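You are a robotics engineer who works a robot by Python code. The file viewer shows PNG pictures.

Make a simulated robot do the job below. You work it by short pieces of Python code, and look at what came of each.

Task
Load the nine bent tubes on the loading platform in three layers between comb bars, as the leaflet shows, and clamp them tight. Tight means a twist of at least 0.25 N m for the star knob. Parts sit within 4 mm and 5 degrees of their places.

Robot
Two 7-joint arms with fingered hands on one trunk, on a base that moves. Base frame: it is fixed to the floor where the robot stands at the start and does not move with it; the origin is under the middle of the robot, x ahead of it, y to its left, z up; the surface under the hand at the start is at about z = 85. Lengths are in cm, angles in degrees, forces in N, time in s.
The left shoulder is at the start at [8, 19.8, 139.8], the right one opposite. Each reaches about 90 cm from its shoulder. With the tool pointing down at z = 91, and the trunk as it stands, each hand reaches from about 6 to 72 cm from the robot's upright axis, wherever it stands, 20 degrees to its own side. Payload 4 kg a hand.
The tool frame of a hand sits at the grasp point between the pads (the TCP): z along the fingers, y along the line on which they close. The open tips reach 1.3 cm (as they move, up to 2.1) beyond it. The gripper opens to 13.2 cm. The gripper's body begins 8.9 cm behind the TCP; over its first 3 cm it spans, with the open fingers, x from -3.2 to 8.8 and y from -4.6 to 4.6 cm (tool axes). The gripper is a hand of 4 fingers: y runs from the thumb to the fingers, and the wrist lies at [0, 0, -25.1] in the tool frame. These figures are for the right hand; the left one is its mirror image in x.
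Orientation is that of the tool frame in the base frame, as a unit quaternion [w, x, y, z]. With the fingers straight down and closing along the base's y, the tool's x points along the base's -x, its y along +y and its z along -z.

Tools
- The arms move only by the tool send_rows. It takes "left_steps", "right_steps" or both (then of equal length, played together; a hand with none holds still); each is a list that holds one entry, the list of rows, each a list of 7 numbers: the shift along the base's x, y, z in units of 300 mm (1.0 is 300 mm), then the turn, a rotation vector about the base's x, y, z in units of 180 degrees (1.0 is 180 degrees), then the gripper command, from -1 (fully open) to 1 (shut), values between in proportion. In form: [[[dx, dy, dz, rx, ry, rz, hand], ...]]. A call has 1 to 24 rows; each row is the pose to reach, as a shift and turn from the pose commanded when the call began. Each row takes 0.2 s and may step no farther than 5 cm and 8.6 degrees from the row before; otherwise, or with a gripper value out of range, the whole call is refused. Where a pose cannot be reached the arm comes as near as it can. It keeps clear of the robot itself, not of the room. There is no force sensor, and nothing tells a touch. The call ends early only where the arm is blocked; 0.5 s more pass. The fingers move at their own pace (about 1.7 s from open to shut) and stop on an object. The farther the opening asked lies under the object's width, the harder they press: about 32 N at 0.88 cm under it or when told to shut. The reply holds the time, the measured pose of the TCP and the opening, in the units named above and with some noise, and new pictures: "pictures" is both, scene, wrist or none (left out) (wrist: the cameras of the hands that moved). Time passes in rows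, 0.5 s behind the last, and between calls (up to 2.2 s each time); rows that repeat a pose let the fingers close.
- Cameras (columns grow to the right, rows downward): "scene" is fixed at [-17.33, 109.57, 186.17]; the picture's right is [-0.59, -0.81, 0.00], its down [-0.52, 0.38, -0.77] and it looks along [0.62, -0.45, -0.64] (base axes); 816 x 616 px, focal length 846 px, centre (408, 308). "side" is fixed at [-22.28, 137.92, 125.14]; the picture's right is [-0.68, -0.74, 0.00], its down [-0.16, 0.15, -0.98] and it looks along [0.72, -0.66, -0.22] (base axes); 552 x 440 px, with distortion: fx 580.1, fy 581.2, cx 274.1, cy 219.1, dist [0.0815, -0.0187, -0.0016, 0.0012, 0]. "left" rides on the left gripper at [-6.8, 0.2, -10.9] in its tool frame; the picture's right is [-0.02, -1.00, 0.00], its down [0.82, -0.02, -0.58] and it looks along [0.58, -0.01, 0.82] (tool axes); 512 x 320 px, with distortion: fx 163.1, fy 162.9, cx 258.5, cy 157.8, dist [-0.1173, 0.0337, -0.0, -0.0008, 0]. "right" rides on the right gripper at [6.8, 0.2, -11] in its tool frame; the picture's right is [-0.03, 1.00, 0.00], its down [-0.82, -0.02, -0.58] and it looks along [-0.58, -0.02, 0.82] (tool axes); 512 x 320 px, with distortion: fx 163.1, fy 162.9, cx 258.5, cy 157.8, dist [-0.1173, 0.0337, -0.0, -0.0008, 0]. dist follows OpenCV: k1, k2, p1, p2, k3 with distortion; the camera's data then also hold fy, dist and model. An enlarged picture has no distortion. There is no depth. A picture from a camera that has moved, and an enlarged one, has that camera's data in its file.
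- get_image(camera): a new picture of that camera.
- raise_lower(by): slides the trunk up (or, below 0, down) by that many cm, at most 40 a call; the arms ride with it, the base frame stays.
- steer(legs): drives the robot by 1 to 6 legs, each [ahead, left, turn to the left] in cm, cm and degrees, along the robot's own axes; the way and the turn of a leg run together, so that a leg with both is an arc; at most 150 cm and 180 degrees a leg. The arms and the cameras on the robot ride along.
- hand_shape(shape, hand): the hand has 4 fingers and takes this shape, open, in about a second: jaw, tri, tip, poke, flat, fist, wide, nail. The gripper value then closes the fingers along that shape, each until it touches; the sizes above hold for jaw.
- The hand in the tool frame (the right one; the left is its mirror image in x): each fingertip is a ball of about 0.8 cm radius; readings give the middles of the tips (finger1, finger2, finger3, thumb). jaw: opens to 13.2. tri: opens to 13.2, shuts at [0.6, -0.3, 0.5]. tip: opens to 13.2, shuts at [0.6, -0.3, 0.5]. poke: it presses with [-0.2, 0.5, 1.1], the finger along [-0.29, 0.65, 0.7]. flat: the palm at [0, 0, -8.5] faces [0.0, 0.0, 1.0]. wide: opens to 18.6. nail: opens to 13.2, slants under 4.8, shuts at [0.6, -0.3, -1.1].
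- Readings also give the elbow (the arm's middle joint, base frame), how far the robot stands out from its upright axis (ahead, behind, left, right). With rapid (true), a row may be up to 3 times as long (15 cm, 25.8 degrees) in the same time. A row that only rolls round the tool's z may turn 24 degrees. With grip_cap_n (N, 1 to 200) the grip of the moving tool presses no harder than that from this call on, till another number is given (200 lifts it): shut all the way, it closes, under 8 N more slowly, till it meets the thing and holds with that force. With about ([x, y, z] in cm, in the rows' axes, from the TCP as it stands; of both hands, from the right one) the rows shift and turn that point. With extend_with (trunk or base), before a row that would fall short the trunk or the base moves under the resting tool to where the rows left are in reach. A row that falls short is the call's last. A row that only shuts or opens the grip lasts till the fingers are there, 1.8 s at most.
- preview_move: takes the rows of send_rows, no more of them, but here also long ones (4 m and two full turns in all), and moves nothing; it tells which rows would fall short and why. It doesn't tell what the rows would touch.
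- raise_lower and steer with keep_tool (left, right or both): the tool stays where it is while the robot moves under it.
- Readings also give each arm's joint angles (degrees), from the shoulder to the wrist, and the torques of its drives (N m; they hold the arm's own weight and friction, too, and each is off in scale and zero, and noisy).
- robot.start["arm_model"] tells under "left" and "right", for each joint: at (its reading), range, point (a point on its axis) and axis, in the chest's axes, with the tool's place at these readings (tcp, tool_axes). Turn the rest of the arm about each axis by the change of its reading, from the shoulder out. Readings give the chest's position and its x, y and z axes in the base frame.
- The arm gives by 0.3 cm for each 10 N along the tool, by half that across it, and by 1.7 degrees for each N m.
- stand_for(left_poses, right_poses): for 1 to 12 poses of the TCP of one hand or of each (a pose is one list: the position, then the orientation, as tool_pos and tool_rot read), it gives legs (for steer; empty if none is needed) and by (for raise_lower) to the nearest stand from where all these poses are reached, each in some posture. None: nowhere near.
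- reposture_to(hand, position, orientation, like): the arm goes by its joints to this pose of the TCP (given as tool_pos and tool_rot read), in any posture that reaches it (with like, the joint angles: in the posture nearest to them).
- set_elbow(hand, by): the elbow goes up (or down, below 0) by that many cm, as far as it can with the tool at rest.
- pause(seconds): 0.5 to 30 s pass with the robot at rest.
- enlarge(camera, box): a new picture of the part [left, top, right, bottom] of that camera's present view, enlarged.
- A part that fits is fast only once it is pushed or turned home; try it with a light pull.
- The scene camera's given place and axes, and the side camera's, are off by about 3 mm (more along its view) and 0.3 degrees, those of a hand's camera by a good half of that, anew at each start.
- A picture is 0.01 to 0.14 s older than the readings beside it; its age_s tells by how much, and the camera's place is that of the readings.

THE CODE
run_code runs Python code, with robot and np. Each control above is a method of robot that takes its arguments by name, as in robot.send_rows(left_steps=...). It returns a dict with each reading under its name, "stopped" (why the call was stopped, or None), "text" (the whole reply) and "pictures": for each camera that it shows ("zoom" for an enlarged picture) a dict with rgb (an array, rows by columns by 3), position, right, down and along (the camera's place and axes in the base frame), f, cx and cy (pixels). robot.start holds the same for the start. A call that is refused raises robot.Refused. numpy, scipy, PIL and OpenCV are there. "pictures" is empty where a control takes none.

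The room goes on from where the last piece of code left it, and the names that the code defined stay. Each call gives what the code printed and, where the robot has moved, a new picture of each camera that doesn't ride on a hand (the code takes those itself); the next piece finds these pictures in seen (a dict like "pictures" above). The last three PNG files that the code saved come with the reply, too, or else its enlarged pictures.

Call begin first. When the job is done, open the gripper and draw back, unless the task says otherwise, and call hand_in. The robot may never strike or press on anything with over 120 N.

Request:
begin()

```text
The code runs in /workdir/runs/start0.
time_s: 0.0
left_tool_pos: [41.67, 33.76, 98.64]
left_tool_rot: [0.0, 0.0, 1.0, 0.0]
left_gripper_width: 13.17
left_shape: jaw
left_fingertips: [[-1.78, 7.43, 0.47], [1.77, 7.37, 0.51], [1.83, -7.42, 0.5], [-1.74, -7.43, 0.45]]
left_joint angles: [22.6, -27.1, 71.5, 68.5, 60.4, -148.3, 127.7]
left_joint torques: [-0.17, 9.97, 12.55, 4.81, 0.22, -0.07, -0.02]
left_elbow: [14.03, 22.28, 115.44]
right_tool_pos: [63.08, -7.62, 105.98]
right_tool_rot: [-0.001, 0.0, 1.0, 0.001]
right_gripper_width: 13.18
right_shape: jaw
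right_fingertips: [[1.8, 7.43, 0.47], [-1.78, 7.41, 0.49], [-1.83, -7.42, 0.46], [1.78, -7.34, 0.48]]
right_joint angles: [-12.4, 55.3, -14.2, 77.2, 105.2, 164.6, 27.6]
right_joint torques: [1.13, 21.44, 9.77, 6.22, -0.21, 0.06, 0.16]
right_elbow: [34.76, -13.79, 120.02]
trunk travel left (down, up): [-80.7, 3.3]
robot x, y, heading: [-0.09, 0.25, 0.2]
stands out: [69.1, 27.5, 42.1, 27.8]
chest position: [0.36, 0.17, 139.79]
chest axes: [[1.0, 0.0, -0.0026], [0.0, 1.0, -0.0007], [0.0026, 0.0007, 1.0]]
at 0 s; pictures: scene, side
```

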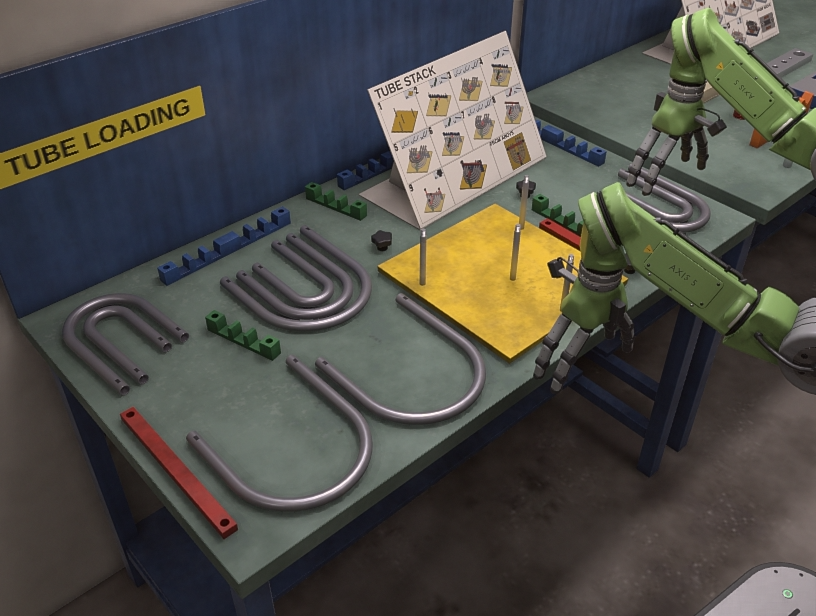

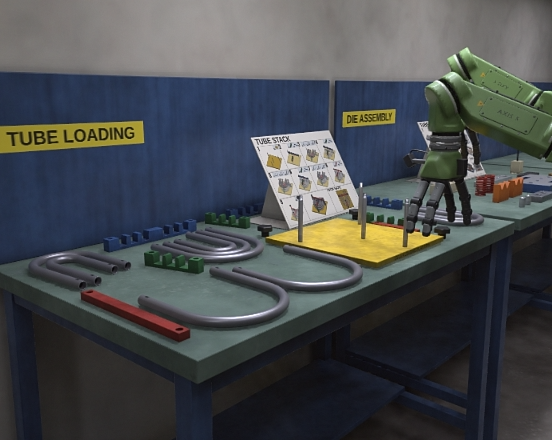

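```python
r=robot.enlarge(camera="scene",box=[360,20,560,230])
print(r['text'])
print(robot.start.keys())
import time
```

```text
2.93 times; it has an f, cx and cy of its own
dict_keys(['stopped', 'text', 'time_s', 'left_tool_pos', 'left_tool_rot', 'left_gripper_width', 'left_shape', 'left_fingertips', 'left_joint angles', 'left_joint torques', 'left_elbow', 'right_tool_pos', 'right_tool_rot', 'right_gripper_width', 'right_shape', 'right_fingertips', 'right_joint angles', 'right_joint torques', 'right_elbow', 'trunk travel left (down, up)', 'robot x, y, heading', 'stands out', 'chest position', 'chest axes', 'pictures', 'arm_model'])
at 0 s; pictures: 002_zoom.png
```

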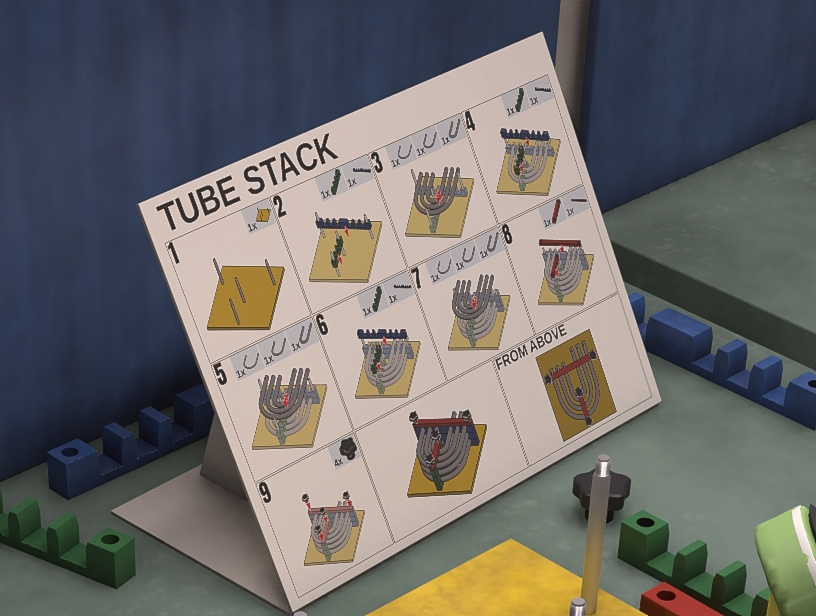

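```python
from PIL import Image
import cv2
def save(name,rgb,scale=1):
    im=Image.fromarray(np.asarray(rgb).astype(np.uint8))
    if scale!=1: im=im.resize((int(im.width*scale),int(im.height*scale)),Image.LANCZOS)
    im.save(name)
a=robot.enlarge(camera="scene",box=[380,40,480,150])['pictures']['zoom']
b=robot.enlarge(camera="scene",box=[450,40,550,150])['pictures']['zoom']
c=robot.enlarge(camera="scene",box=[410,120,545,222])['pictures']['zoom']
print(a.keys(), a['rgb'].shape)
save('a.png',a['rgb']);save('b.png',b['rgb']);save('c.png',c['rgb'])
```

```text
dict_keys(['position', 'right', 'down', 'along', 'f', 'cx', 'cy', 'age_s', 'rgb']) (616, 816, 3)
at 0 s; pictures: a.png, b.png, c.png
```

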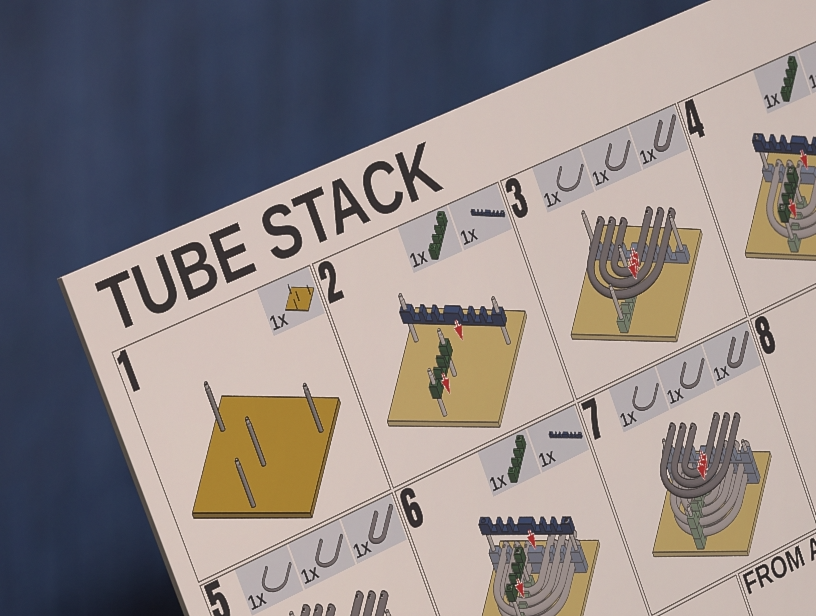

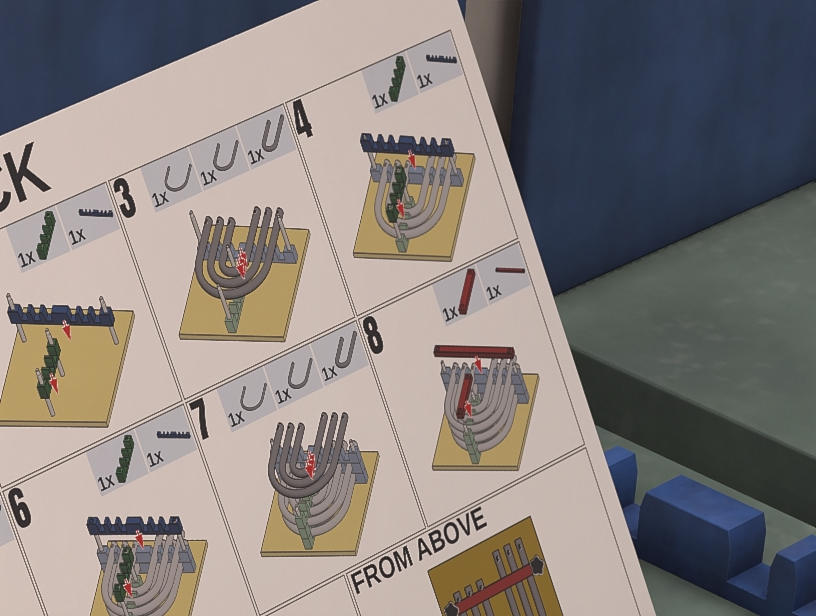

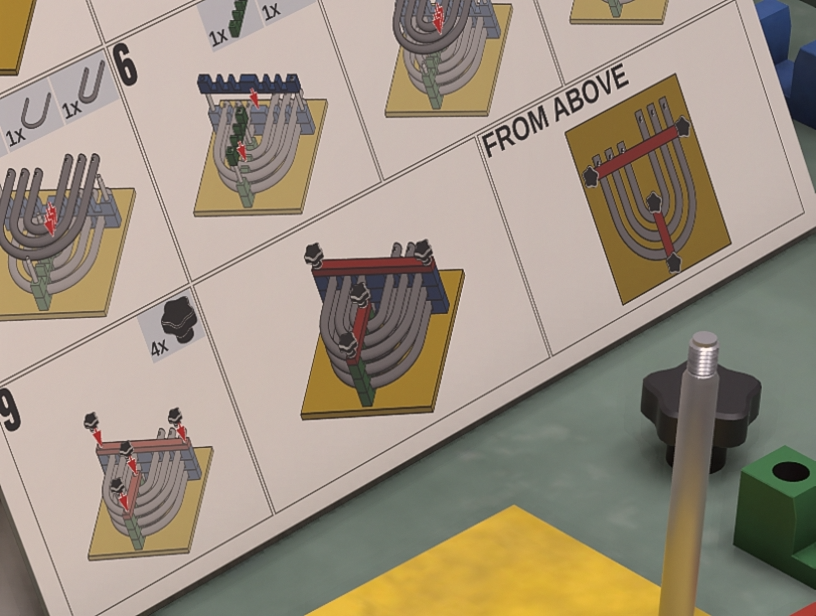

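```python
l=robot.get_image(camera="left")['pictures']['left']
r=robot.get_image(camera="right")['pictures']['right']
save('l.png',l['rgb'],2);save('r.png',r['rgb'],2)
print({k:v for k,v in l.items() if k!='rgb'})
print(robot.start['arm_model'])
```

```text
{'position': array([ 48.57,  34.01, 109.48]), 'right': array([ 0.0262, -0.9997,  0.0013]), 'down': array([-0.8158, -0.0207,  0.5779]), 'along': array([-0.5778, -0.0162, -0.816 ]), 'f': 163.1, 'cx': 258.5, 'cy': 157.8, 'fy': 162.9, 'dist': array([-0.1173,  0.0337, -0.    , -0.0008,  0.    ]), 'model': 'radial', 'age_s': 0.033}
{'left': {'at': [22.64, -27.11, 71.53, 68.55, 60.39, -148.28, 127.72], 'range': [[-107.0, 107.0], [-66.0, 124.0], [-26.0, 95.0], [2.0, 147.0], [-164.0, 164.0], [-164.0, 164.0], [-172.0, 172.0]], 'point': [[7.61, 19.65, 10.05], [7.63, 19.66, 0.05], [0.61, 16.72, -14.92], [13.86, 22.24, -24.36], [23.45, 26.25, -23.84], [41.06, 33.59, -15.69], [41.1, 33.61, -22.69]], 'axis': [[-0.0026, -0.0007, 1.0], [0.385, -0.9229, 0.0004], [0.385, -0.9229, 0.0004], [0.385, -0.9229, 0.0004], [-0.8488, -0.3542, -0.3926], [-0.5327, -0.6855, 0.4962], [-0.0051, -0.0019, 1.0]], 'slides': [False, False, False, False, False, False, False], 'tcp': [41.19, 33.64, -40.83], 'tool_axes': [[-1.0, 0.0006, -0.005], [0.0006, 1.0, 0.0019], [0.0051, 0.0019, -1.0]]}, 'right': {'at': [-12.42, 55.32, -14.23, 77.21, 105.16, 164.55, 27.6], 'range': [[-107.0, 107.0], [-66.0, 124.0], [-26.0, 95.0], [2.0, 147.0], [-164.0, 164.0], [-164.0, 164.0], [-172.0, 172.0]], 'point': [[7.61, -19.85, 10.03], [7.63, -19.85, 0.02], [21.15, -16.87, -9.5], [34.6, -13.9, -19.75], [44.66, -11.69, -18.26], [62.48, -7.77, -8.38], [62.51, -7.76, -15.38]], 'axis': [[0.0026, 0.0007, -1.0], [0.2151, -0.9766, -0.0001], [0.2151, -0.9766, -0.0001], [0.2151, -0.9766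, -0.0001], [0.8586, 0.1891, 0.4765], [0.7696, 0.4015, -0.4965], [0.0044, 0.0009, -1.0]], 'slides': [False, False, False, False, False, False, False], 'tcp': [62.59, -7.74, -33.51], 'tool_axes': [[-1.0, 0.0001, -0.0044], [0.0001, 1.0, 0.0009], [0.0044, 0.0009, -1.0]]}}
at 0 s; pictures: l.png, r.png
```

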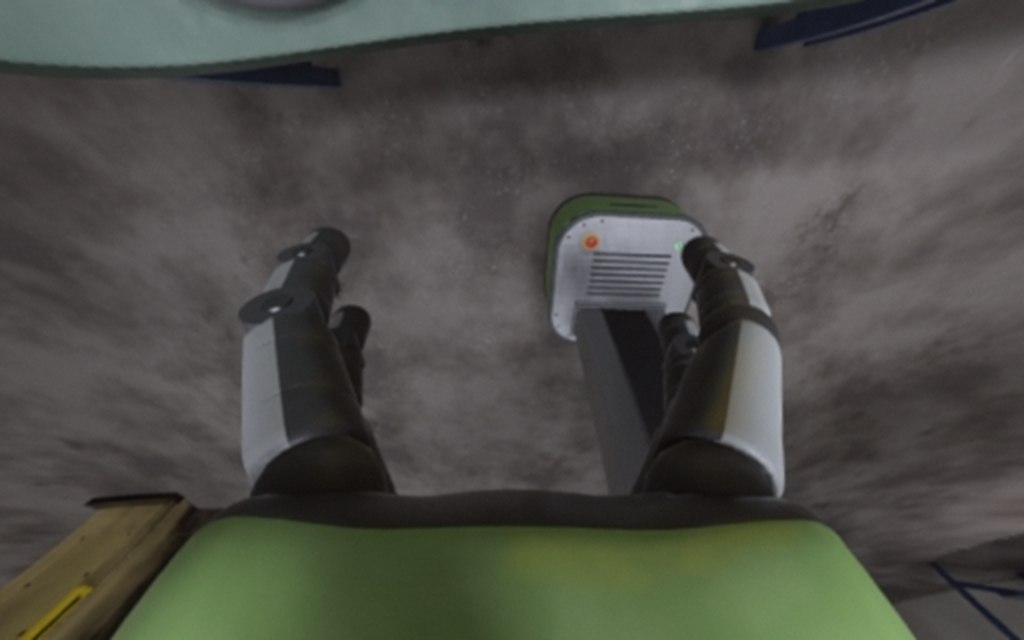

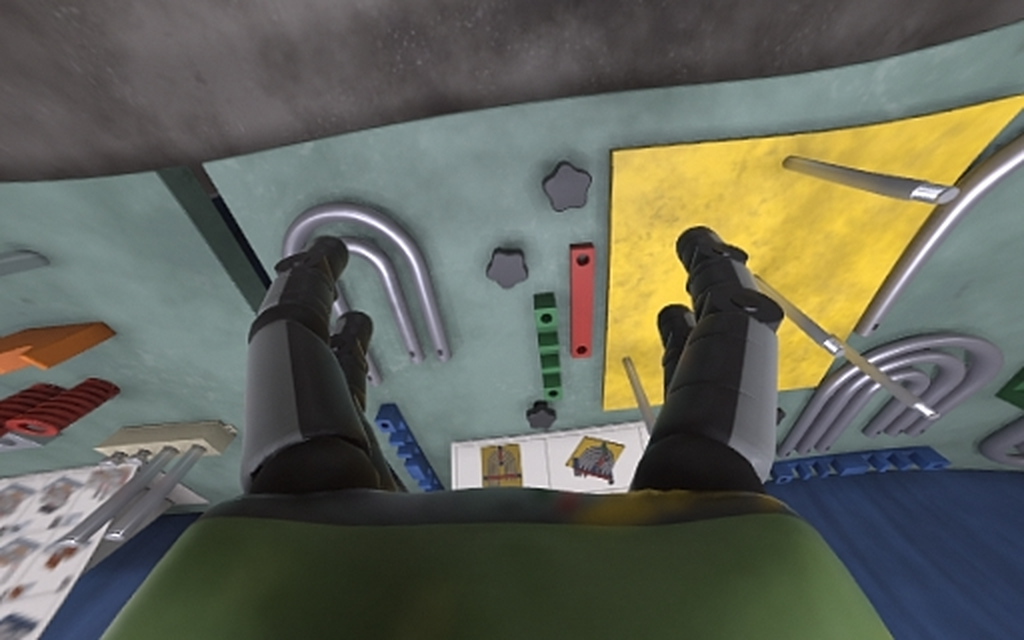

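```python
from scipy.spatial.transform import Rotation as Rot
from PIL import ImageDraw
def cam_R(p):
    R=np.array([p['right'],p['down'],p['along']],float)
    u,s,vt=np.linalg.svd(R); return u@vt
def K_of(p): return np.array([[p['f'],0,p['cx']],[0,p.get('fy',p['f']),p['cy']],[0,0,1.]])
def proj(p,P):
    P=np.atleast_2d(np.asarray(P,float)); c=(P-np.array(p['position']))@cam_R(p).T
    x=c[:,0]/c[:,2]; y=c[:,1]/c[:,2]
    d=p.get('dist')
    if d is not None:
        k1,k2,p1,p2,k3=d; r2=x*x+y*y; k=1+k1*r2+k2*r2**2+k3*r2**3
        x,y=x*k+2*p1*x*y+p2*(r2+2*x*x), y*k+p1*(r2+2*y*y)+2*p2*x*y
    return np.c_[p['f']*x+p['cx'],p.get('fy',p['f'])*y+p['cy']]
def ray(p,uv):
    uv=np.atleast_2d(np.asarray(uv,float))
    d=p.get('dist')
    if d is not None:
        n=cv2.undistortPointsIter(uv.reshape(-1,1,2),K_of(p),np.array(d,float),None,None,(cv2.TERM_CRITERIA_COUNT,100,1e-9)).reshape(-1,2)
    else: n=np.c_[(uv[:,0]-p['cx'])/p['f'],(uv[:,1]-p['cy'])/p.get('fy',p['f'])]
    v=np.c_[n,np.ones(len(n))]@cam_R(p)
    return v/np.linalg.norm(v,axis=1)[:,None]
def onz(p,uv,z):
    v=ray(p,uv); o=np.array(p['position'],float)
    return o+v*((z-o[2])/v[:,2])[:,None]
def tri(obs):
    A=np.zeros((3,3));b=np.zeros(3)
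    for p,uv in obs:
        v=ray(p,uv)[0];M=np.eye(3)-np.outer(v,v);A+=M;b+=M@np.array(p['position'],float)
    X=np.linalg.solve(A,b)
    return X,[np.round(proj(p,X)[0]-np.array(uv),1) for p,uv in obs]
def ortho(p,z,x0,x1,y0,y1,s=10,grid=5,name=None):
    # picture: up=+x, left=+y
    H=int((x1-x0)*s);W=int((y1-y0)*s)
    yy,xx=np.meshgrid(y1-(np.arange(W)+.5)/s,x1-(np.arange(H)+.5)/s)
    P=np.c_[xx.ravel(),yy.ravel(),np.full(xx.size,z)]
    uv=proj(p,P); c=(P-np.array(p['position']))@cam_R(p).T
    uv[(c[:,2]<=0)|((c[:,0]**2+c[:,1]**2)>4.5*c[:,2]**2)]=-10
    im=cv2.remap(np.ascontiguousarray(p['rgb']),uv[:,0].reshape(H,W).astype('f4'),uv[:,1].reshape(H,W).astype('f4'),cv2.INTER_CUBIC)
    if grid:
        I=Image.fromarray(im);d=ImageDraw.Draw(I,'RGBA')
        for x in np.arange(np.ceil(x0/grid)*grid,x1,grid):
            d.line([(0,(x1-x)*s),(W,(x1-x)*s)],fill=(255,255,255,60));d.text((2,(x1-x)*s),f'{x:g}',fill=(0,255,255,255))
        for y in np.arange(np.ceil(y0/grid)*grid,y1,grid):
            d.line([((y1-y)*s,0),((y1-y)*s,H)],fill=(255,255,255,60));d.text(((y1-y)*s+2,2),f'{y:g}',fill=(0,255,255,255))
        im=np.array(I)
    if name: save(name,im)
    return im
def zoom(cam,box):
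    return robot.enlarge(camera=cam,box=[int(b) for b in box])['pictures']['zoom']
S0=robot.start['pictures']['scene']; D0=robot.start['pictures']['side']; R0=r
print({k:v for k,v in S0.items() if k!='rgb'})
ortho(S0,85.8,40,115,-50,95,s=10,name='o1.png')
ortho(R0,85.8,40,115,-50,60,s=10,name='o2.png');
```

```text
{'position': array([-17.33, 109.57, 186.17]), 'right': array([-0.5872, -0.8094,  0.    ]), 'down': array([-0.5203,  0.3775, -0.766 ]), 'along': array([ 0.62  , -0.4498, -0.6428]), 'f': 846.2, 'cx': 408.0, 'cy': 308.0, 'age_s': 0.025}
at 0 s; pictures: o1.png, o2.png
```

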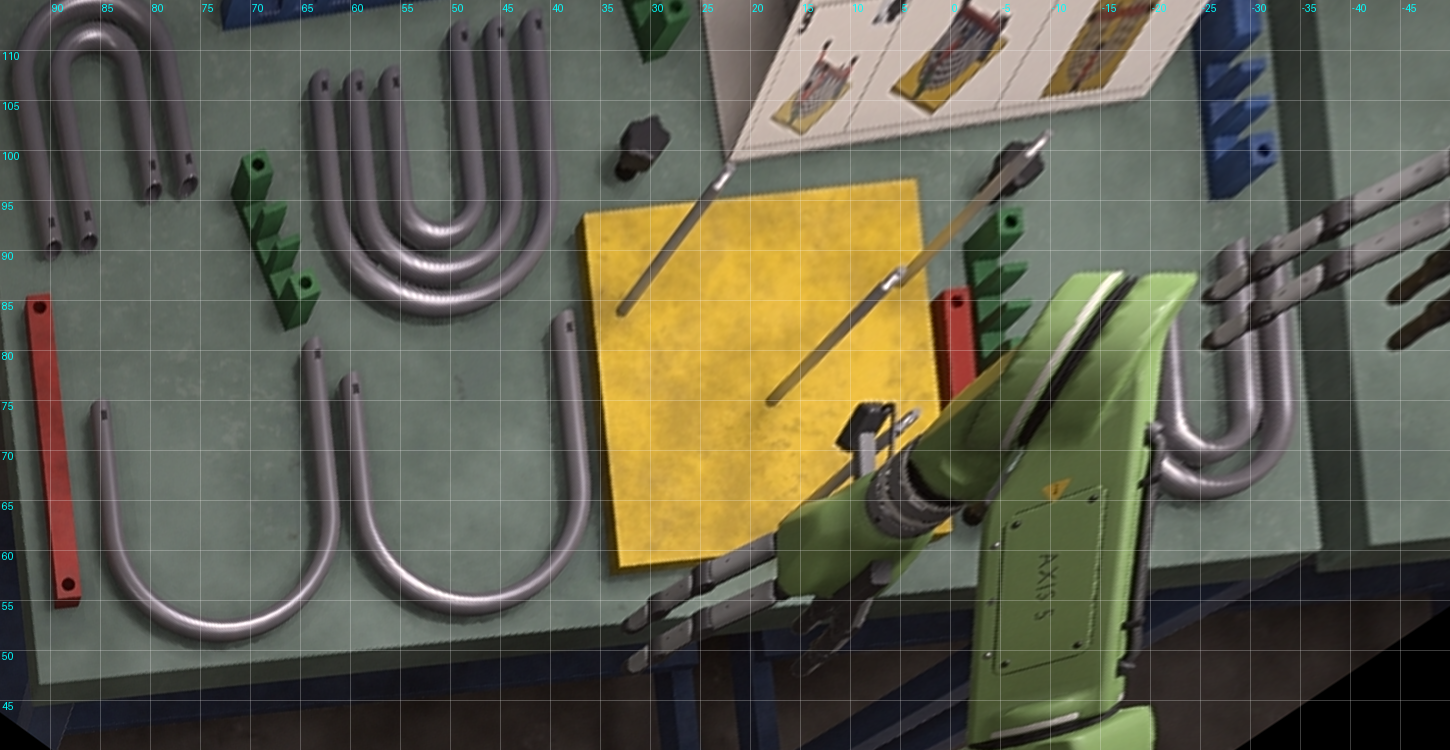

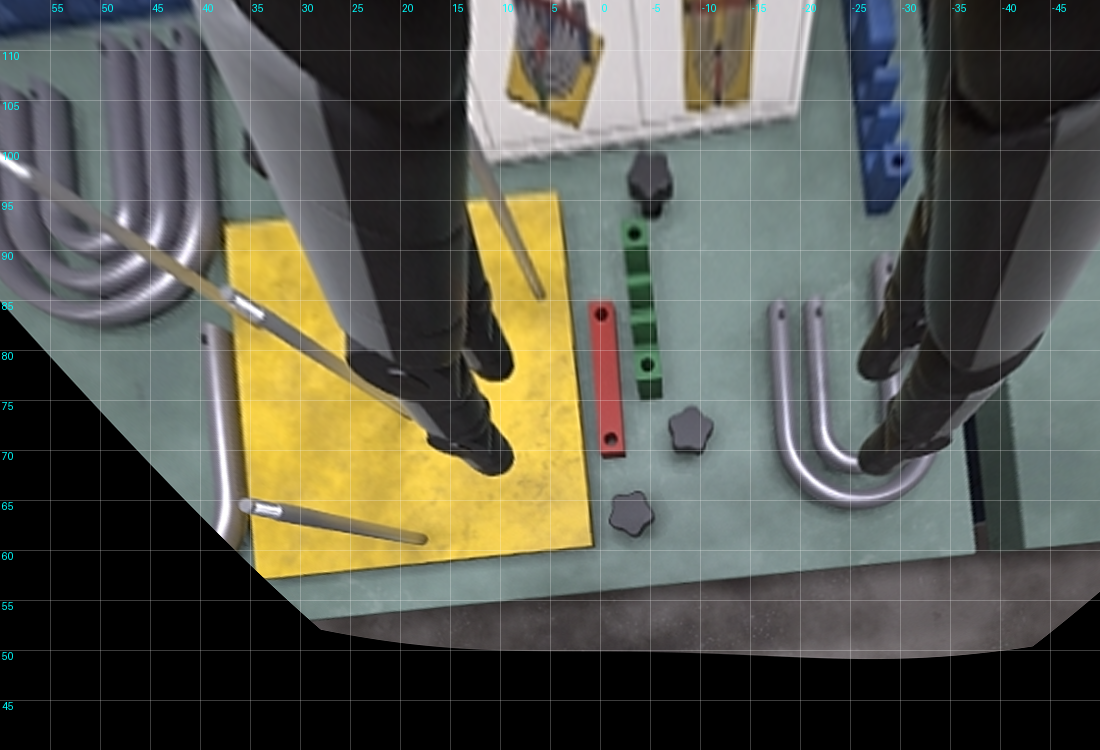

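```python
save('a.png',zoom('scene',[140,150,400,346])['rgb'])
save('b.png',zoom('scene',[490,100,730,281])['rgb'])
save('c.png',zoom('scene',[30,270,330,546])['rgb'])
```

```text
at 0 s; pictures: a.png, b.png, c.png
```

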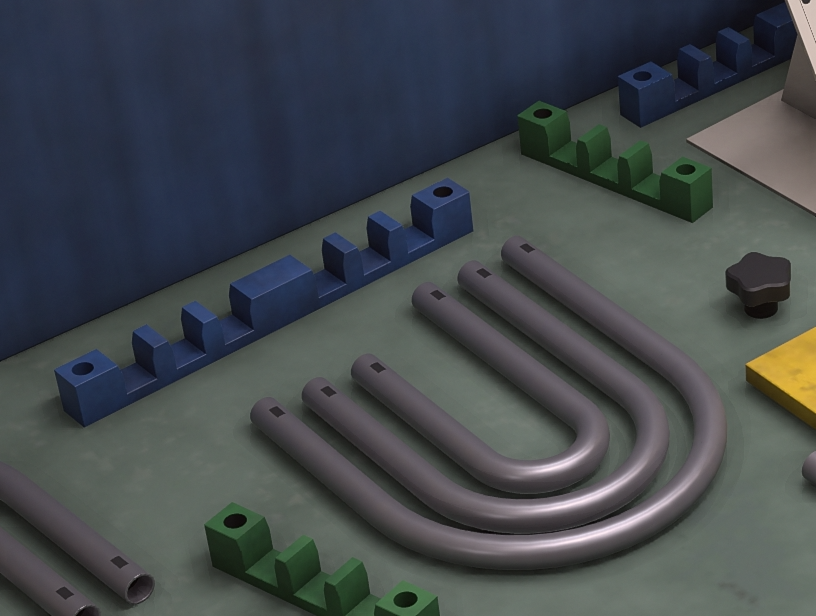

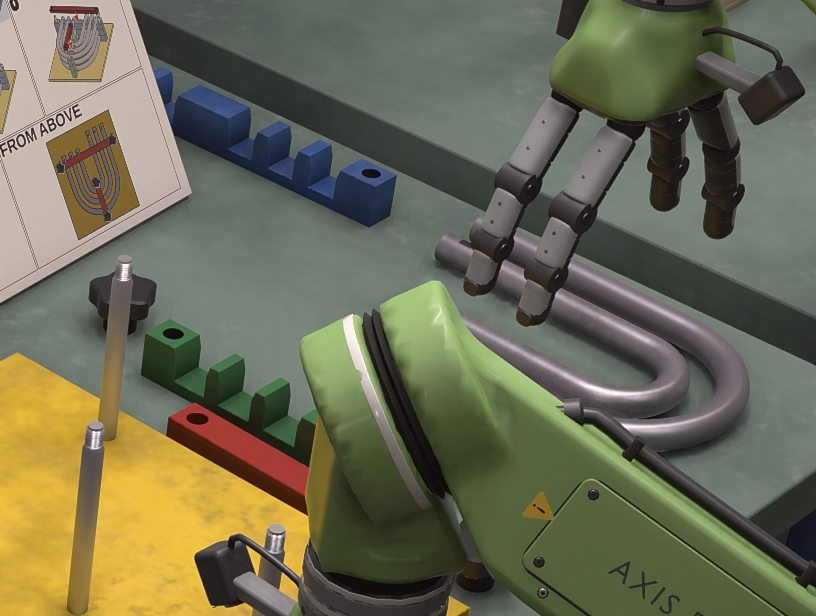

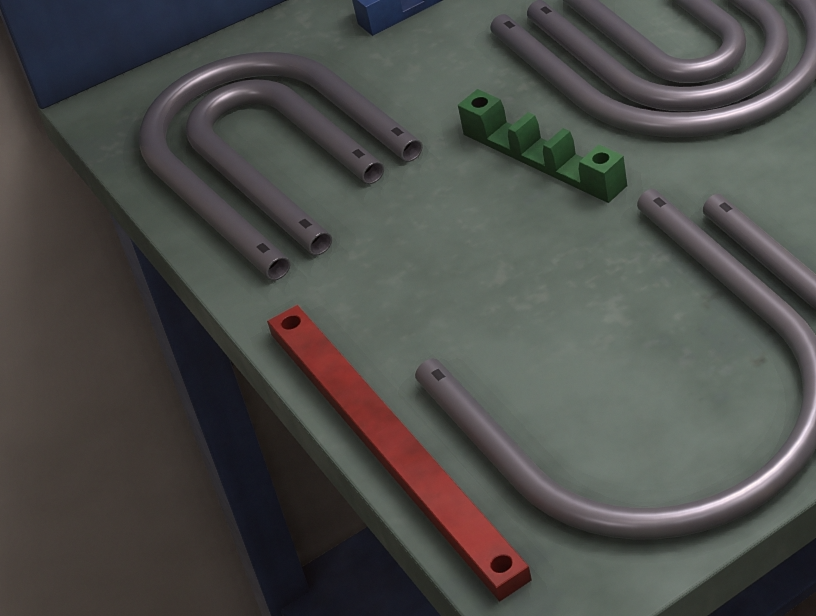

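```python
save('a.png',zoom('side',[245,170,385,280])['rgb'])
save('b.png',zoom('side',[70,200,250,344])['rgb'])
save('c.png',zoom('side',[345,170,465,266])['rgb'])
```

```text
at 0 s; pictures: a.png, b.png, c.png
```

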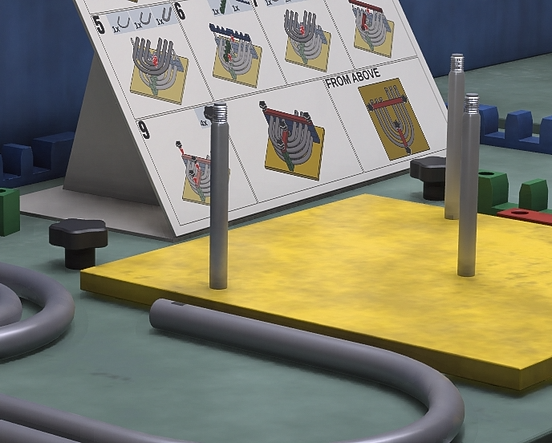

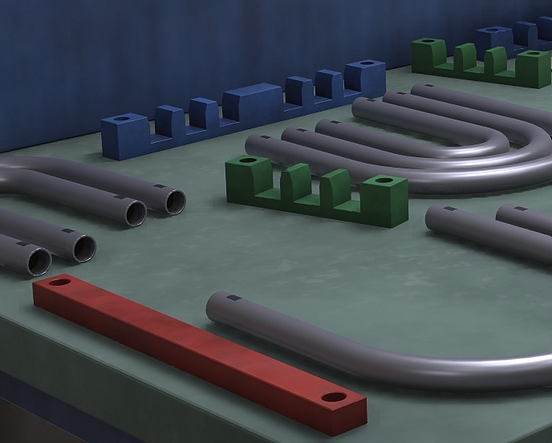

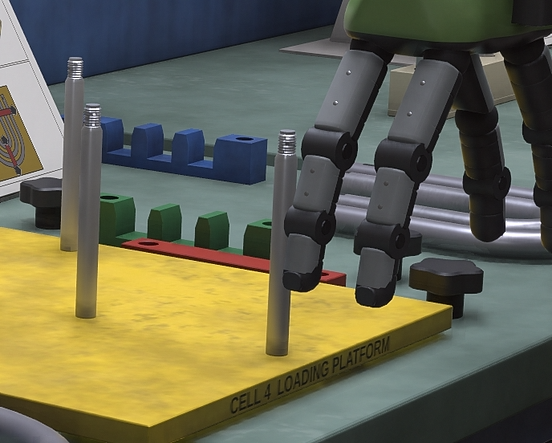

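```python
import pickle,os
def ticks(rgb,step=50,scale=1):
    I=Image.fromarray(np.asarray(rgb).astype(np.uint8))
    W,H=I.size
    if scale!=1: I=I.resize((int(W*scale),int(H*scale)),Image.BICUBIC)
    d=ImageDraw.Draw(I,'RGBA')
    for x in range(0,W,step):
        d.line([((x+.5)*scale,0),((x+.5)*scale,H*scale)],fill=(0,255,255,45));d.text(((x+.5)*scale+2,1),str(x),fill=(0,255,255,255))
    for y in range(0,H,step):
        d.line([(0,(y+.5)*scale),(W*scale,(y+.5)*scale)],fill=(0,255,255,45));d.text((1,(y+.5)*scale+1),str(y),fill=(0,255,255,255))
    return np.array(I)
Z1=zoom('scene',[370,160,640,364]); Z2=zoom('side',[255,150,455,310])
save('a.png',ticks(Z1['rgb'],50,1.5)); save('b.png',ticks(Z2['rgb'],50,2))
print({k:v for k,v in Z1.items() if k!='rgb'})
print({k:v for k,v in Z2.items() if k!='rgb'})
Z3=zoom('left',[220,0,420,260]); save('c.png',Z3['rgb'],2)
```

```text
{'position': array([-17.33, 109.57, 186.17]), 'right': array([-0.5872, -0.8094,  0.    ]), 'down': array([-0.5203,  0.3775, -0.766 ]), 'along': array([ 0.62  , -0.4498, -0.6428]), 'f': 2555.3, 'cx': 115.1, 'cy': 446.9, 'age_s': 0.025}
{'position': array([-22.28, 137.92, 125.14]), 'right': array([-0.6751, -0.7377,  0.    ]), 'down': array([-0.1596,  0.146 , -0.9763]), 'along': array([ 0.7203, -0.6591, -0.2163]), 'f': 1611.4, 'cx': 53.3, 'cy': 191.1, 'age_s': 0.027}
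at 0 s; pictures: a.png, b.png, c.png
```

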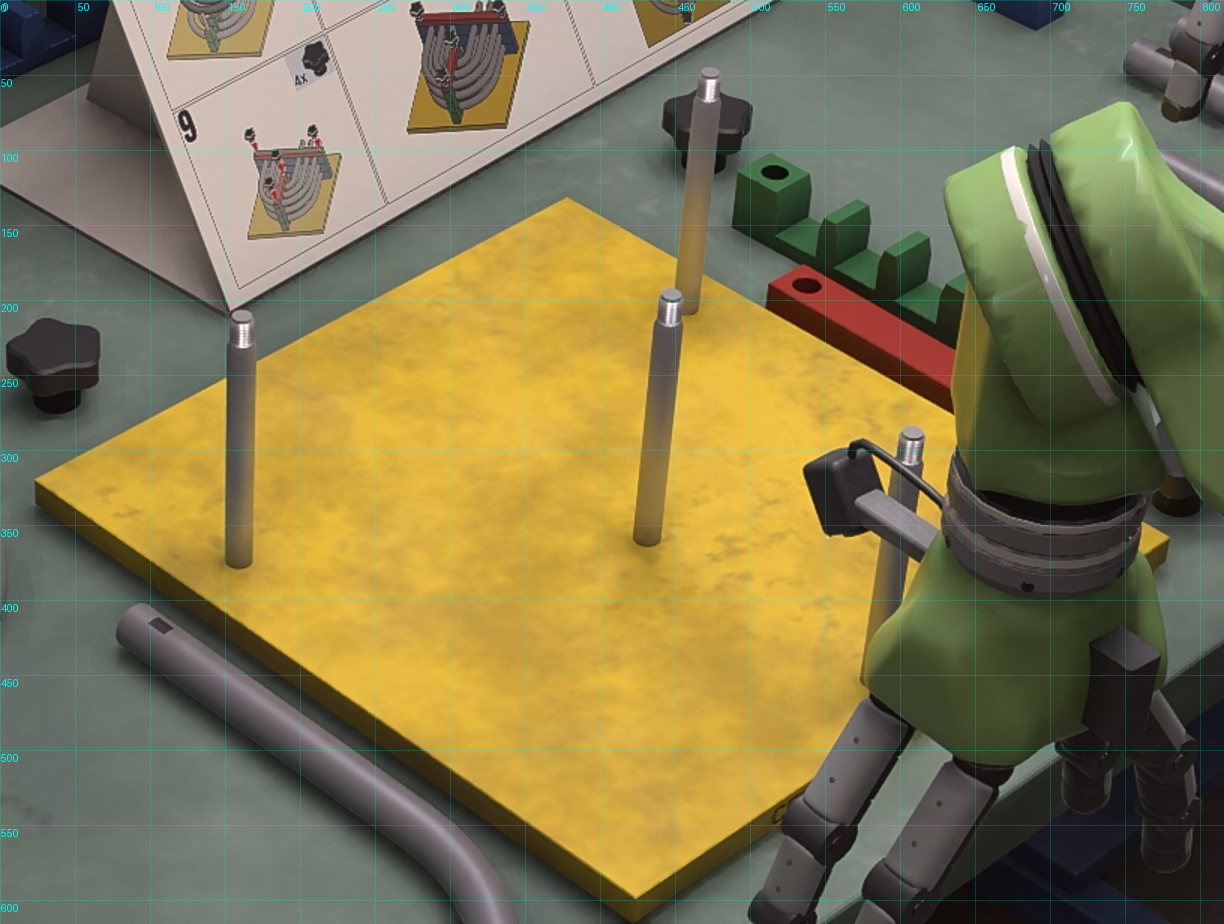

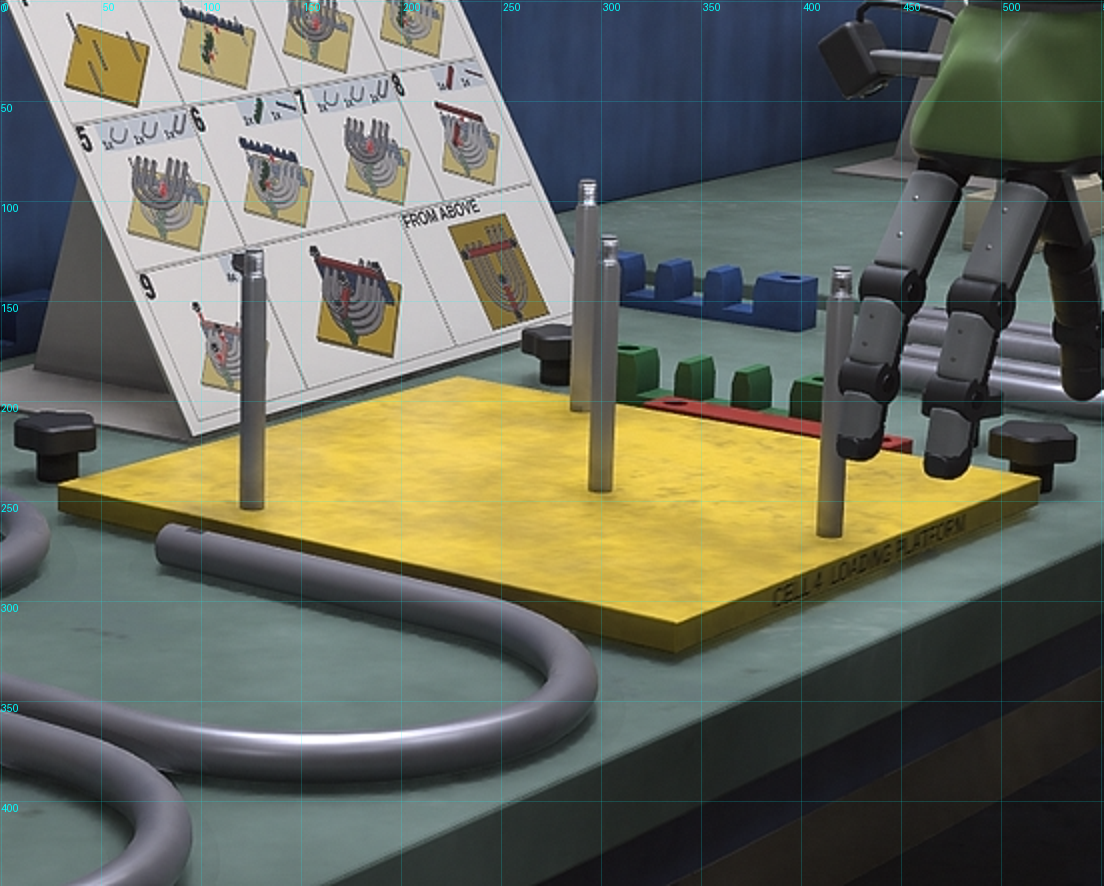

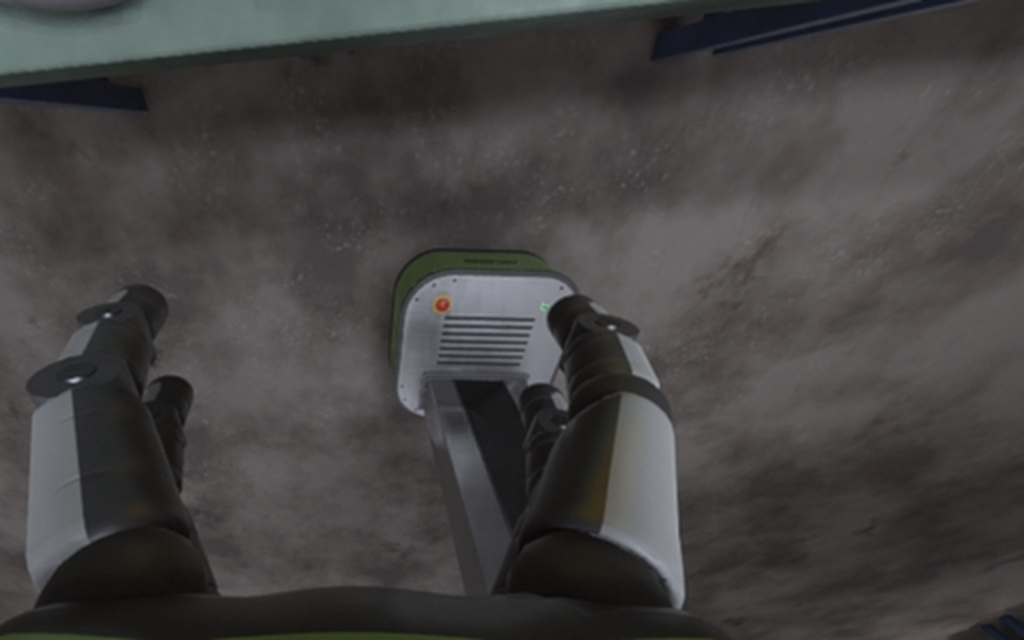

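```python
np.set_printoptions(precision=2,suppress=True,linewidth=160)
def px(X,Y,s): return ((X+.5)/s-.5,(Y+.5)/s-.5)
for n,a,b in [('A',(242,316),(254,251)),('B',(710,73),(588,181)),('C',(671,294),(610,236)),('D',(912,432),(842,268)),
  ('Abase',(239,561),(252,507)),('Cbase',(647,538),(601,489)),
  ('c1',(35,481),(58,485)),('c2',(567,198),(455,377)),('c3',(1170,537),(1040,477)),('c4',(635,897),(678,622)),('c1b',(35,503),(58,512)),('knob',(54,345),(55,418))]:
    print(n,tri([(Z1,px(*a,1.5)),(Z2,px(*b,2))]))
for n,a,b in [('tablecorner',(238,586),(196,377)),('green L far',(214,317),(151,253)),('backleft',(20,318),(0,267))]:
    print(n,tri([(S0,a),(D0,b)]))
print(onz(S0,[(238,586),(20,318),(757,222),(530,110),(300,203),(160,262)],85))
print(onz(S0,[(508,32),(367,92)],105))
for n,a,b in [('leaf TL',(368,92),(249,138)),('leaf TR',(506,31),(329,130)),('leaf BL',(421,228),(290,229))]:
    print(n,tri([(S0,a),(D0,b)]))
```

```text
A (array([82.8 , 33.02, 98.7 ]), [array([6.8, 2.3]), array([-4.4, -1.2])])
B (array([85.42,  5.57, 98.81]), [array([7.5, 2.8]), array([-4.8, -1.2])])
C (array([73.65, 18.32, 98.86]), [array([8., 3.]), array([-5.2, -1.3])])
D (array([61.34, 17.04, 98.82]), [array([7.8, 3. ]), array([-5.2, -1.2])])
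Abase (array([82.66, 33.12, 86.38]), [array([6.4, 2.2]), array([-4.3, -1.2])])
Cbase (array([73.7 , 18.25, 86.4 ]), [array([7.3, 2.8]), array([-5. , -1.3])])
c1 (array([92.38, 36.81, 86.27]), [array([6.3, 2.1]), array([-4.2, -1.2])])
c2 (array([95.9 ,  3.76, 86.21]), [array([6.1, 2.2]), array([-4. , -1.1])])
c3 (array([60.78,  0.29, 86.35]), [array([8. , 3.3]), array([-5.5, -1.3])])
c4 (array([57.47, 33.18, 86.31]), [array([7.7, 3.1]), array([-5.5, -1.5])])
c1b (array([92.62, 36.65, 84.84]), [array([6.7, 2.2]), array([-4.5, -1.3])])
knob (array([98.49, 31.57, 87.76]), [array([6., 2.]), array([-3.9, -1.1])])
tablecorner (array([49.05, 90.05, 80.85]), [array([3.3, 0.9]), array([-2.8, -0.8])])
green L far (array([95.84, 69.91, 87.54]), [array([2. , 0.5]), array([-1.5, -0.4])])
backleft (array([118.8 ,  97.08,  84.88]), [array([7.1, 1.1]), array([-5.5, -1.5])])
[[ 46.81  91.11  85.  ]
 [119.73  98.05  85.  ]
 [ 59.8  -37.63  85.  ]
 [126.07 -33.34  85.  ]
 [122.95  36.92  85.  ]
 [120.73  70.34  85.  ]]
[[131.45 -28.53 105.  ]
 [124.45  17.57 105.  ]]
leaf TL (array([113.52,  24.21, 111.06]), [array([1. , 0.3]), array([-0.6, -0.2])])
leaf TR (array([119.82, -17.9 , 111.32]), [array([2.6, 0.9]), array([-1.7, -0.5])])
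leaf BL (array([99.32, 20.93, 84.9 ]), [array([2.5, 0.9]), array([-1.8, -0.5])])
at 0 s; pictures: none, as the robot has not moved
```

```python
ST={'last':robot.start}
GR={'left':-1.0,'right':-1.0}
def q2R(q): return Rot.from_quat([q[1],q[2],q[3],q[0]])
def R2q(R):
    x,y,z,w=R.as_quat(); return [float(w),float(x),float(y),float(z)]
def upd(r):
    if 'left_tool_pos' in r: ST['last']=r
    if r.get('stopped'): print('STOPPED:',r['stopped'])
    return r
def pose(h,r=None):
    r=r or ST['last']; return np.array(r[h+'_tool_pos'],float),q2R(r[h+'_tool_rot'])
rs=[]
for i in range(8):
    r=upd(robot.pause(seconds=0.5)); rs.append(np.r_[r['left_tool_pos'],r['right_tool_pos'],r['robot x, y, heading'],r['right_tool_rot']])
rs=np.array(rs); np.set_printoptions(precision=3); print(rs.mean(0)); print(rs.std(0))
print(r['text'])
g=robot.get_image(camera='right'); print(g.keys(), g['text'])
ps=np.array([np.r_[p['position'],p['along']] for p in [robot.get_image(camera='right')['pictures']['right'] for i in range(5)]]); print(ps)
print(tri([(S0,(788,594)),(Z3,px(546,307,2))]))
```

```text
[ 41.743  33.75   98.591  63.09   -7.622 105.949  -0.09    0.25    0.2    -0.002   0.      1.      0.   ]
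[0.007 0.    0.003 0.    0.004 0.003 0.    0.    0.    0.    0.    0.    0.   ]
time_s: 4.1
left_tool_pos: [41.74, 33.75, 98.59]
left_tool_rot: [-0.001, 0.0, 1.0, 0.0]
left_gripper_width: 13.17
left_shape: jaw
left_fingertips: [[-1.78, 7.43, 0.47], [1.77, 7.37, 0.51], [1.83, -7.42, 0.5], [-1.74, -7.43, 0.45]]
left_joint angles: [22.6, -27.0, 71.6, 68.3, 60.5, -148.4, 127.8]
left_joint torques: [-0.12, 9.89, 12.58, 4.86, 0.17, -0.13, 0.02]
left_elbow: [14.47, 22.22, 115.44]
right_tool_pos: [63.09, -7.63, 105.95]
right_tool_rot: [-0.002, 0.0, 1.0, 0.0]
right_gripper_width: 13.18
right_shape: jaw
right_fingertips: [[1.8, 7.43, 0.47], [-1.78, 7.41, 0.49], [-1.83, -7.42, 0.46], [1.78, -7.34, 0.48]]
right_joint angles: [-12.4, 55.4, -14.2, 77.1, 105.3, 164.4, 27.7]
right_joint torques: [1.07, 21.49, 9.93, 6.2, -0.22, 0.06, 0.16]
right_elbow: [34.76, -13.79, 120.02]
trunk travel left (down, up): [-80.7, 3.3]
robot x, y, heading: [-0.09, 0.25, 0.2]
stands out: [69.1, 27.5, 42.1, 27.8]
chest position: [0.36, 0.17, 139.79]
chest axes: [[1.0, 0.0, -0.0026], [0.0, 1.0, -0.0007], [0.0026, 0.0007, 1.0]]
dict_keys(['stopped', 'text', 'taken', 'pictures']) taken
[[ 56.23   -7.51  116.93    0.575  -0.016  -0.818]
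 [ 56.23   -7.51  116.93    0.575  -0.016  -0.818]
 [ 56.23   -7.51  116.93    0.575  -0.016  -0.818]
 [ 56.23   -7.51  116.93    0.575  -0.016  -0.818]
 [ 56.23   -7.51  116.93    0.575  -0.016  -0.818]]
(array([ 14.769, -12.708,  25.649]), [array([ 0.7, -0.4]), array([-0.3, -0.2])])
at 4 s; pictures: scene, side
```

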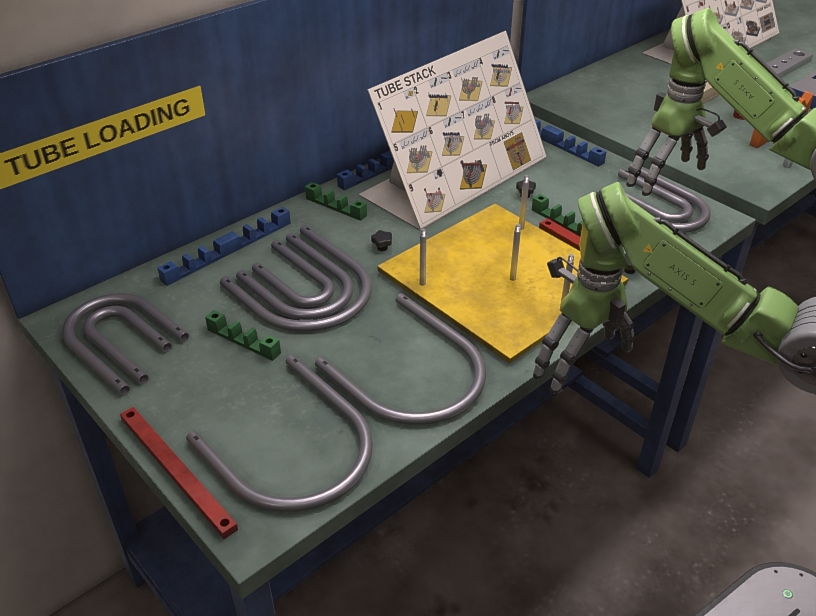

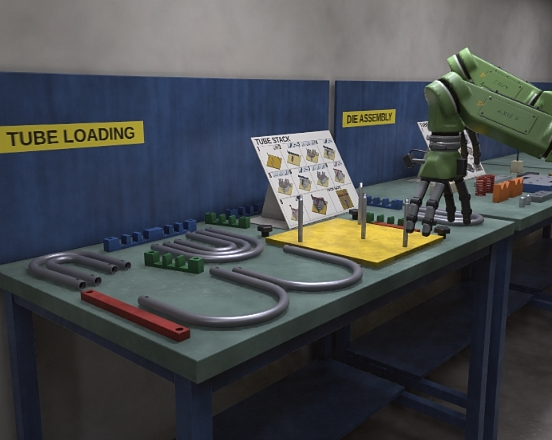

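```python
TH=5.75
RD=q2R([0,0,1,0])
def Rz(a): return Rot.from_euler('z',a,degrees=True)
def Rv(axis,a):
    axis=np.array(axis,float); return Rot.from_rotvec(axis/np.linalg.norm(axis)*np.radians(a))
U=Rz(TH).apply([1,0,0]); V=Rz(TH).apply([0,1,0]); Zv=np.array([0,0,1.])
def Rt(yaw=0,pitch=0,roll=0):
    # yaw about z in table frame; pitch>0: fingers point ahead (+U); roll>0: fingers point left (+V)
    return Rv(V,-pitch)*Rv(U,roll)*Rz(TH+yaw)*RD
def mkrows(h,tgt,n,g0,g1,turn=None,ease=False):
    p0,R0=pose(h); p1,R1=tgt
    dp=np.array(p1,float)-p0 if p1 is not None else np.zeros(3)
    rows=[]
    if turn is None:
        rv=(R1*R0.inv()).as_rotvec() if R1 is not None else np.zeros(3)
    for i in range(1,n+1):
        s=i/n
        if ease: s=0.5*s+0.5*(0.5-0.5*np.cos(np.pi*s))
        rows.append([*(dp*s/30),*(rv*s/np.pi),g0+(g1-g0)*i/n])
    return [[float(x) for x in r] for r in rows]
def go(left=None,right=None,gl=None,gr=None,step=3.0,ang=6.0,hold=1,quiet=False,**kw):
    T={h:t for h,t in (('left',left),('right',right)) if t is not None}
    G={'left':gl,'right':gr}
    for h in G:
        if G[h] is not None and h not in T: T[h]=(None,None)
    T={h:(pose(h)[0] if t[0] is None else np.array(t[0],float), pose(h)[1] if t[1] is None else t[1]) for h,t in T.items()}
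    while True:
        n=1
        for h,(p,R) in T.items():
            p0,R0=pose(h)
            n=max(n,int(np.ceil(np.linalg.norm(p-p0)/step-1e-6)),int(np.ceil(np.degrees((R*R0.inv()).magnitude())/ang-1e-6)))
        m=min(n,24-hold); args={}
        for h,t in T.items():
            g=GR[h] if G[h] is None else G[h]
            rows=mkrows(h,t,n,g,g)[:m]
            if m==n: rows+= [rows[-1]]*hold
            args[h+'_steps']=[rows]; GR[h]=g
        r=upd(robot.send_rows(**args,**kw))
        if r.get('stopped') or m==n: break
    bad=False
    for h,(p,R) in T.items():
        p0,R0=pose(h); e=p0-p; a=np.degrees((R0*R.inv()).as_rotvec())
        if not quiet or np.linalg.norm(e)>0.4: print(f"{h[0].upper()} at {p0} err {np.round(e,2)} {np.round(a,1)} w {r[h+'_gripper_width']} J {r[h+'_joint angles']}")
    return r
def prev(h,*tg):
    p0,R0=pose(h)
    rows=[[float(x) for x in [*((np.array(p)-p0)/30),*((R*R0.inv()).as_rotvec()/np.pi),GR[h]]] for p,R in tg]
    r=robot.preview_move(**{h+'_steps':[rows]}); print(r['text']); return r
def pic(c): return robot.get_image(camera=c)['pictures'][c]
def info():
    r=ST['last']
    for k in r:
        if k not in('text','pictures','arm_model','stopped'): print(k,r[k])
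prev('left',([45,36,116],Rt(0)),([45,36,116],Rt(90)),([45,36,116],Rt(179)))
prev('left',([45,36,116],Rt(0)),([45,36,116],Rt(-90)),([45,36,116],Rt(-179)))
prev('right',([55,-10,116],Rt(0)))
```

```text
left hand would fall short: row 1, 2, 3 (row 1: joint 3, 6 at its end (1 is at the shoulder); short by 7.9 cm and 2.0 degrees; no clear posture reaches the last pose from here; it does with the base -10.0 cm ahead and 0.0 to the left; it does with the tool turned by [23.0, -19.0, 0.0] degrees about the base axes; with extend_with the robot looks for a place from which the rows are in reach)
left fingertips at the last pose, as now bent (base frame): [[43.7, 28.4, 115.7], [47.3, 28.7, 115.6], [46.0, 43.5, 115.6], [42.5, 43.2, 115.6]]
left hand would fall short: row 1, 2, 3 (row 1: joint 3, 6 at its end (1 is at the shoulder); short by 7.9 cm and 2.0 degrees; no clear posture reaches the last pose from here; it does with the base -10.0 cm ahead and 0.0 to the left; it does with the tool turned by [24.0, -19.0, 0.0] degrees about the base axes; with extend_with the robot looks for a place from which the rows are in reach)
left fingertips at the last pose, as now bent (base frame): [[43.9, 28.4, 115.7], [47.5, 28.8, 115.6], [45.8, 43.5, 115.6], [42.2, 43.1, 115.6]]
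every row is in reach
right fingertips at the last pose, as now bent (base frame): [[52.3, -2.9, 115.6], [55.9, -2.5, 115.6], [57.4, -17.2, 115.6], [53.8, -17.6, 115.6]]
at 4 s; pictures: scene, side
```

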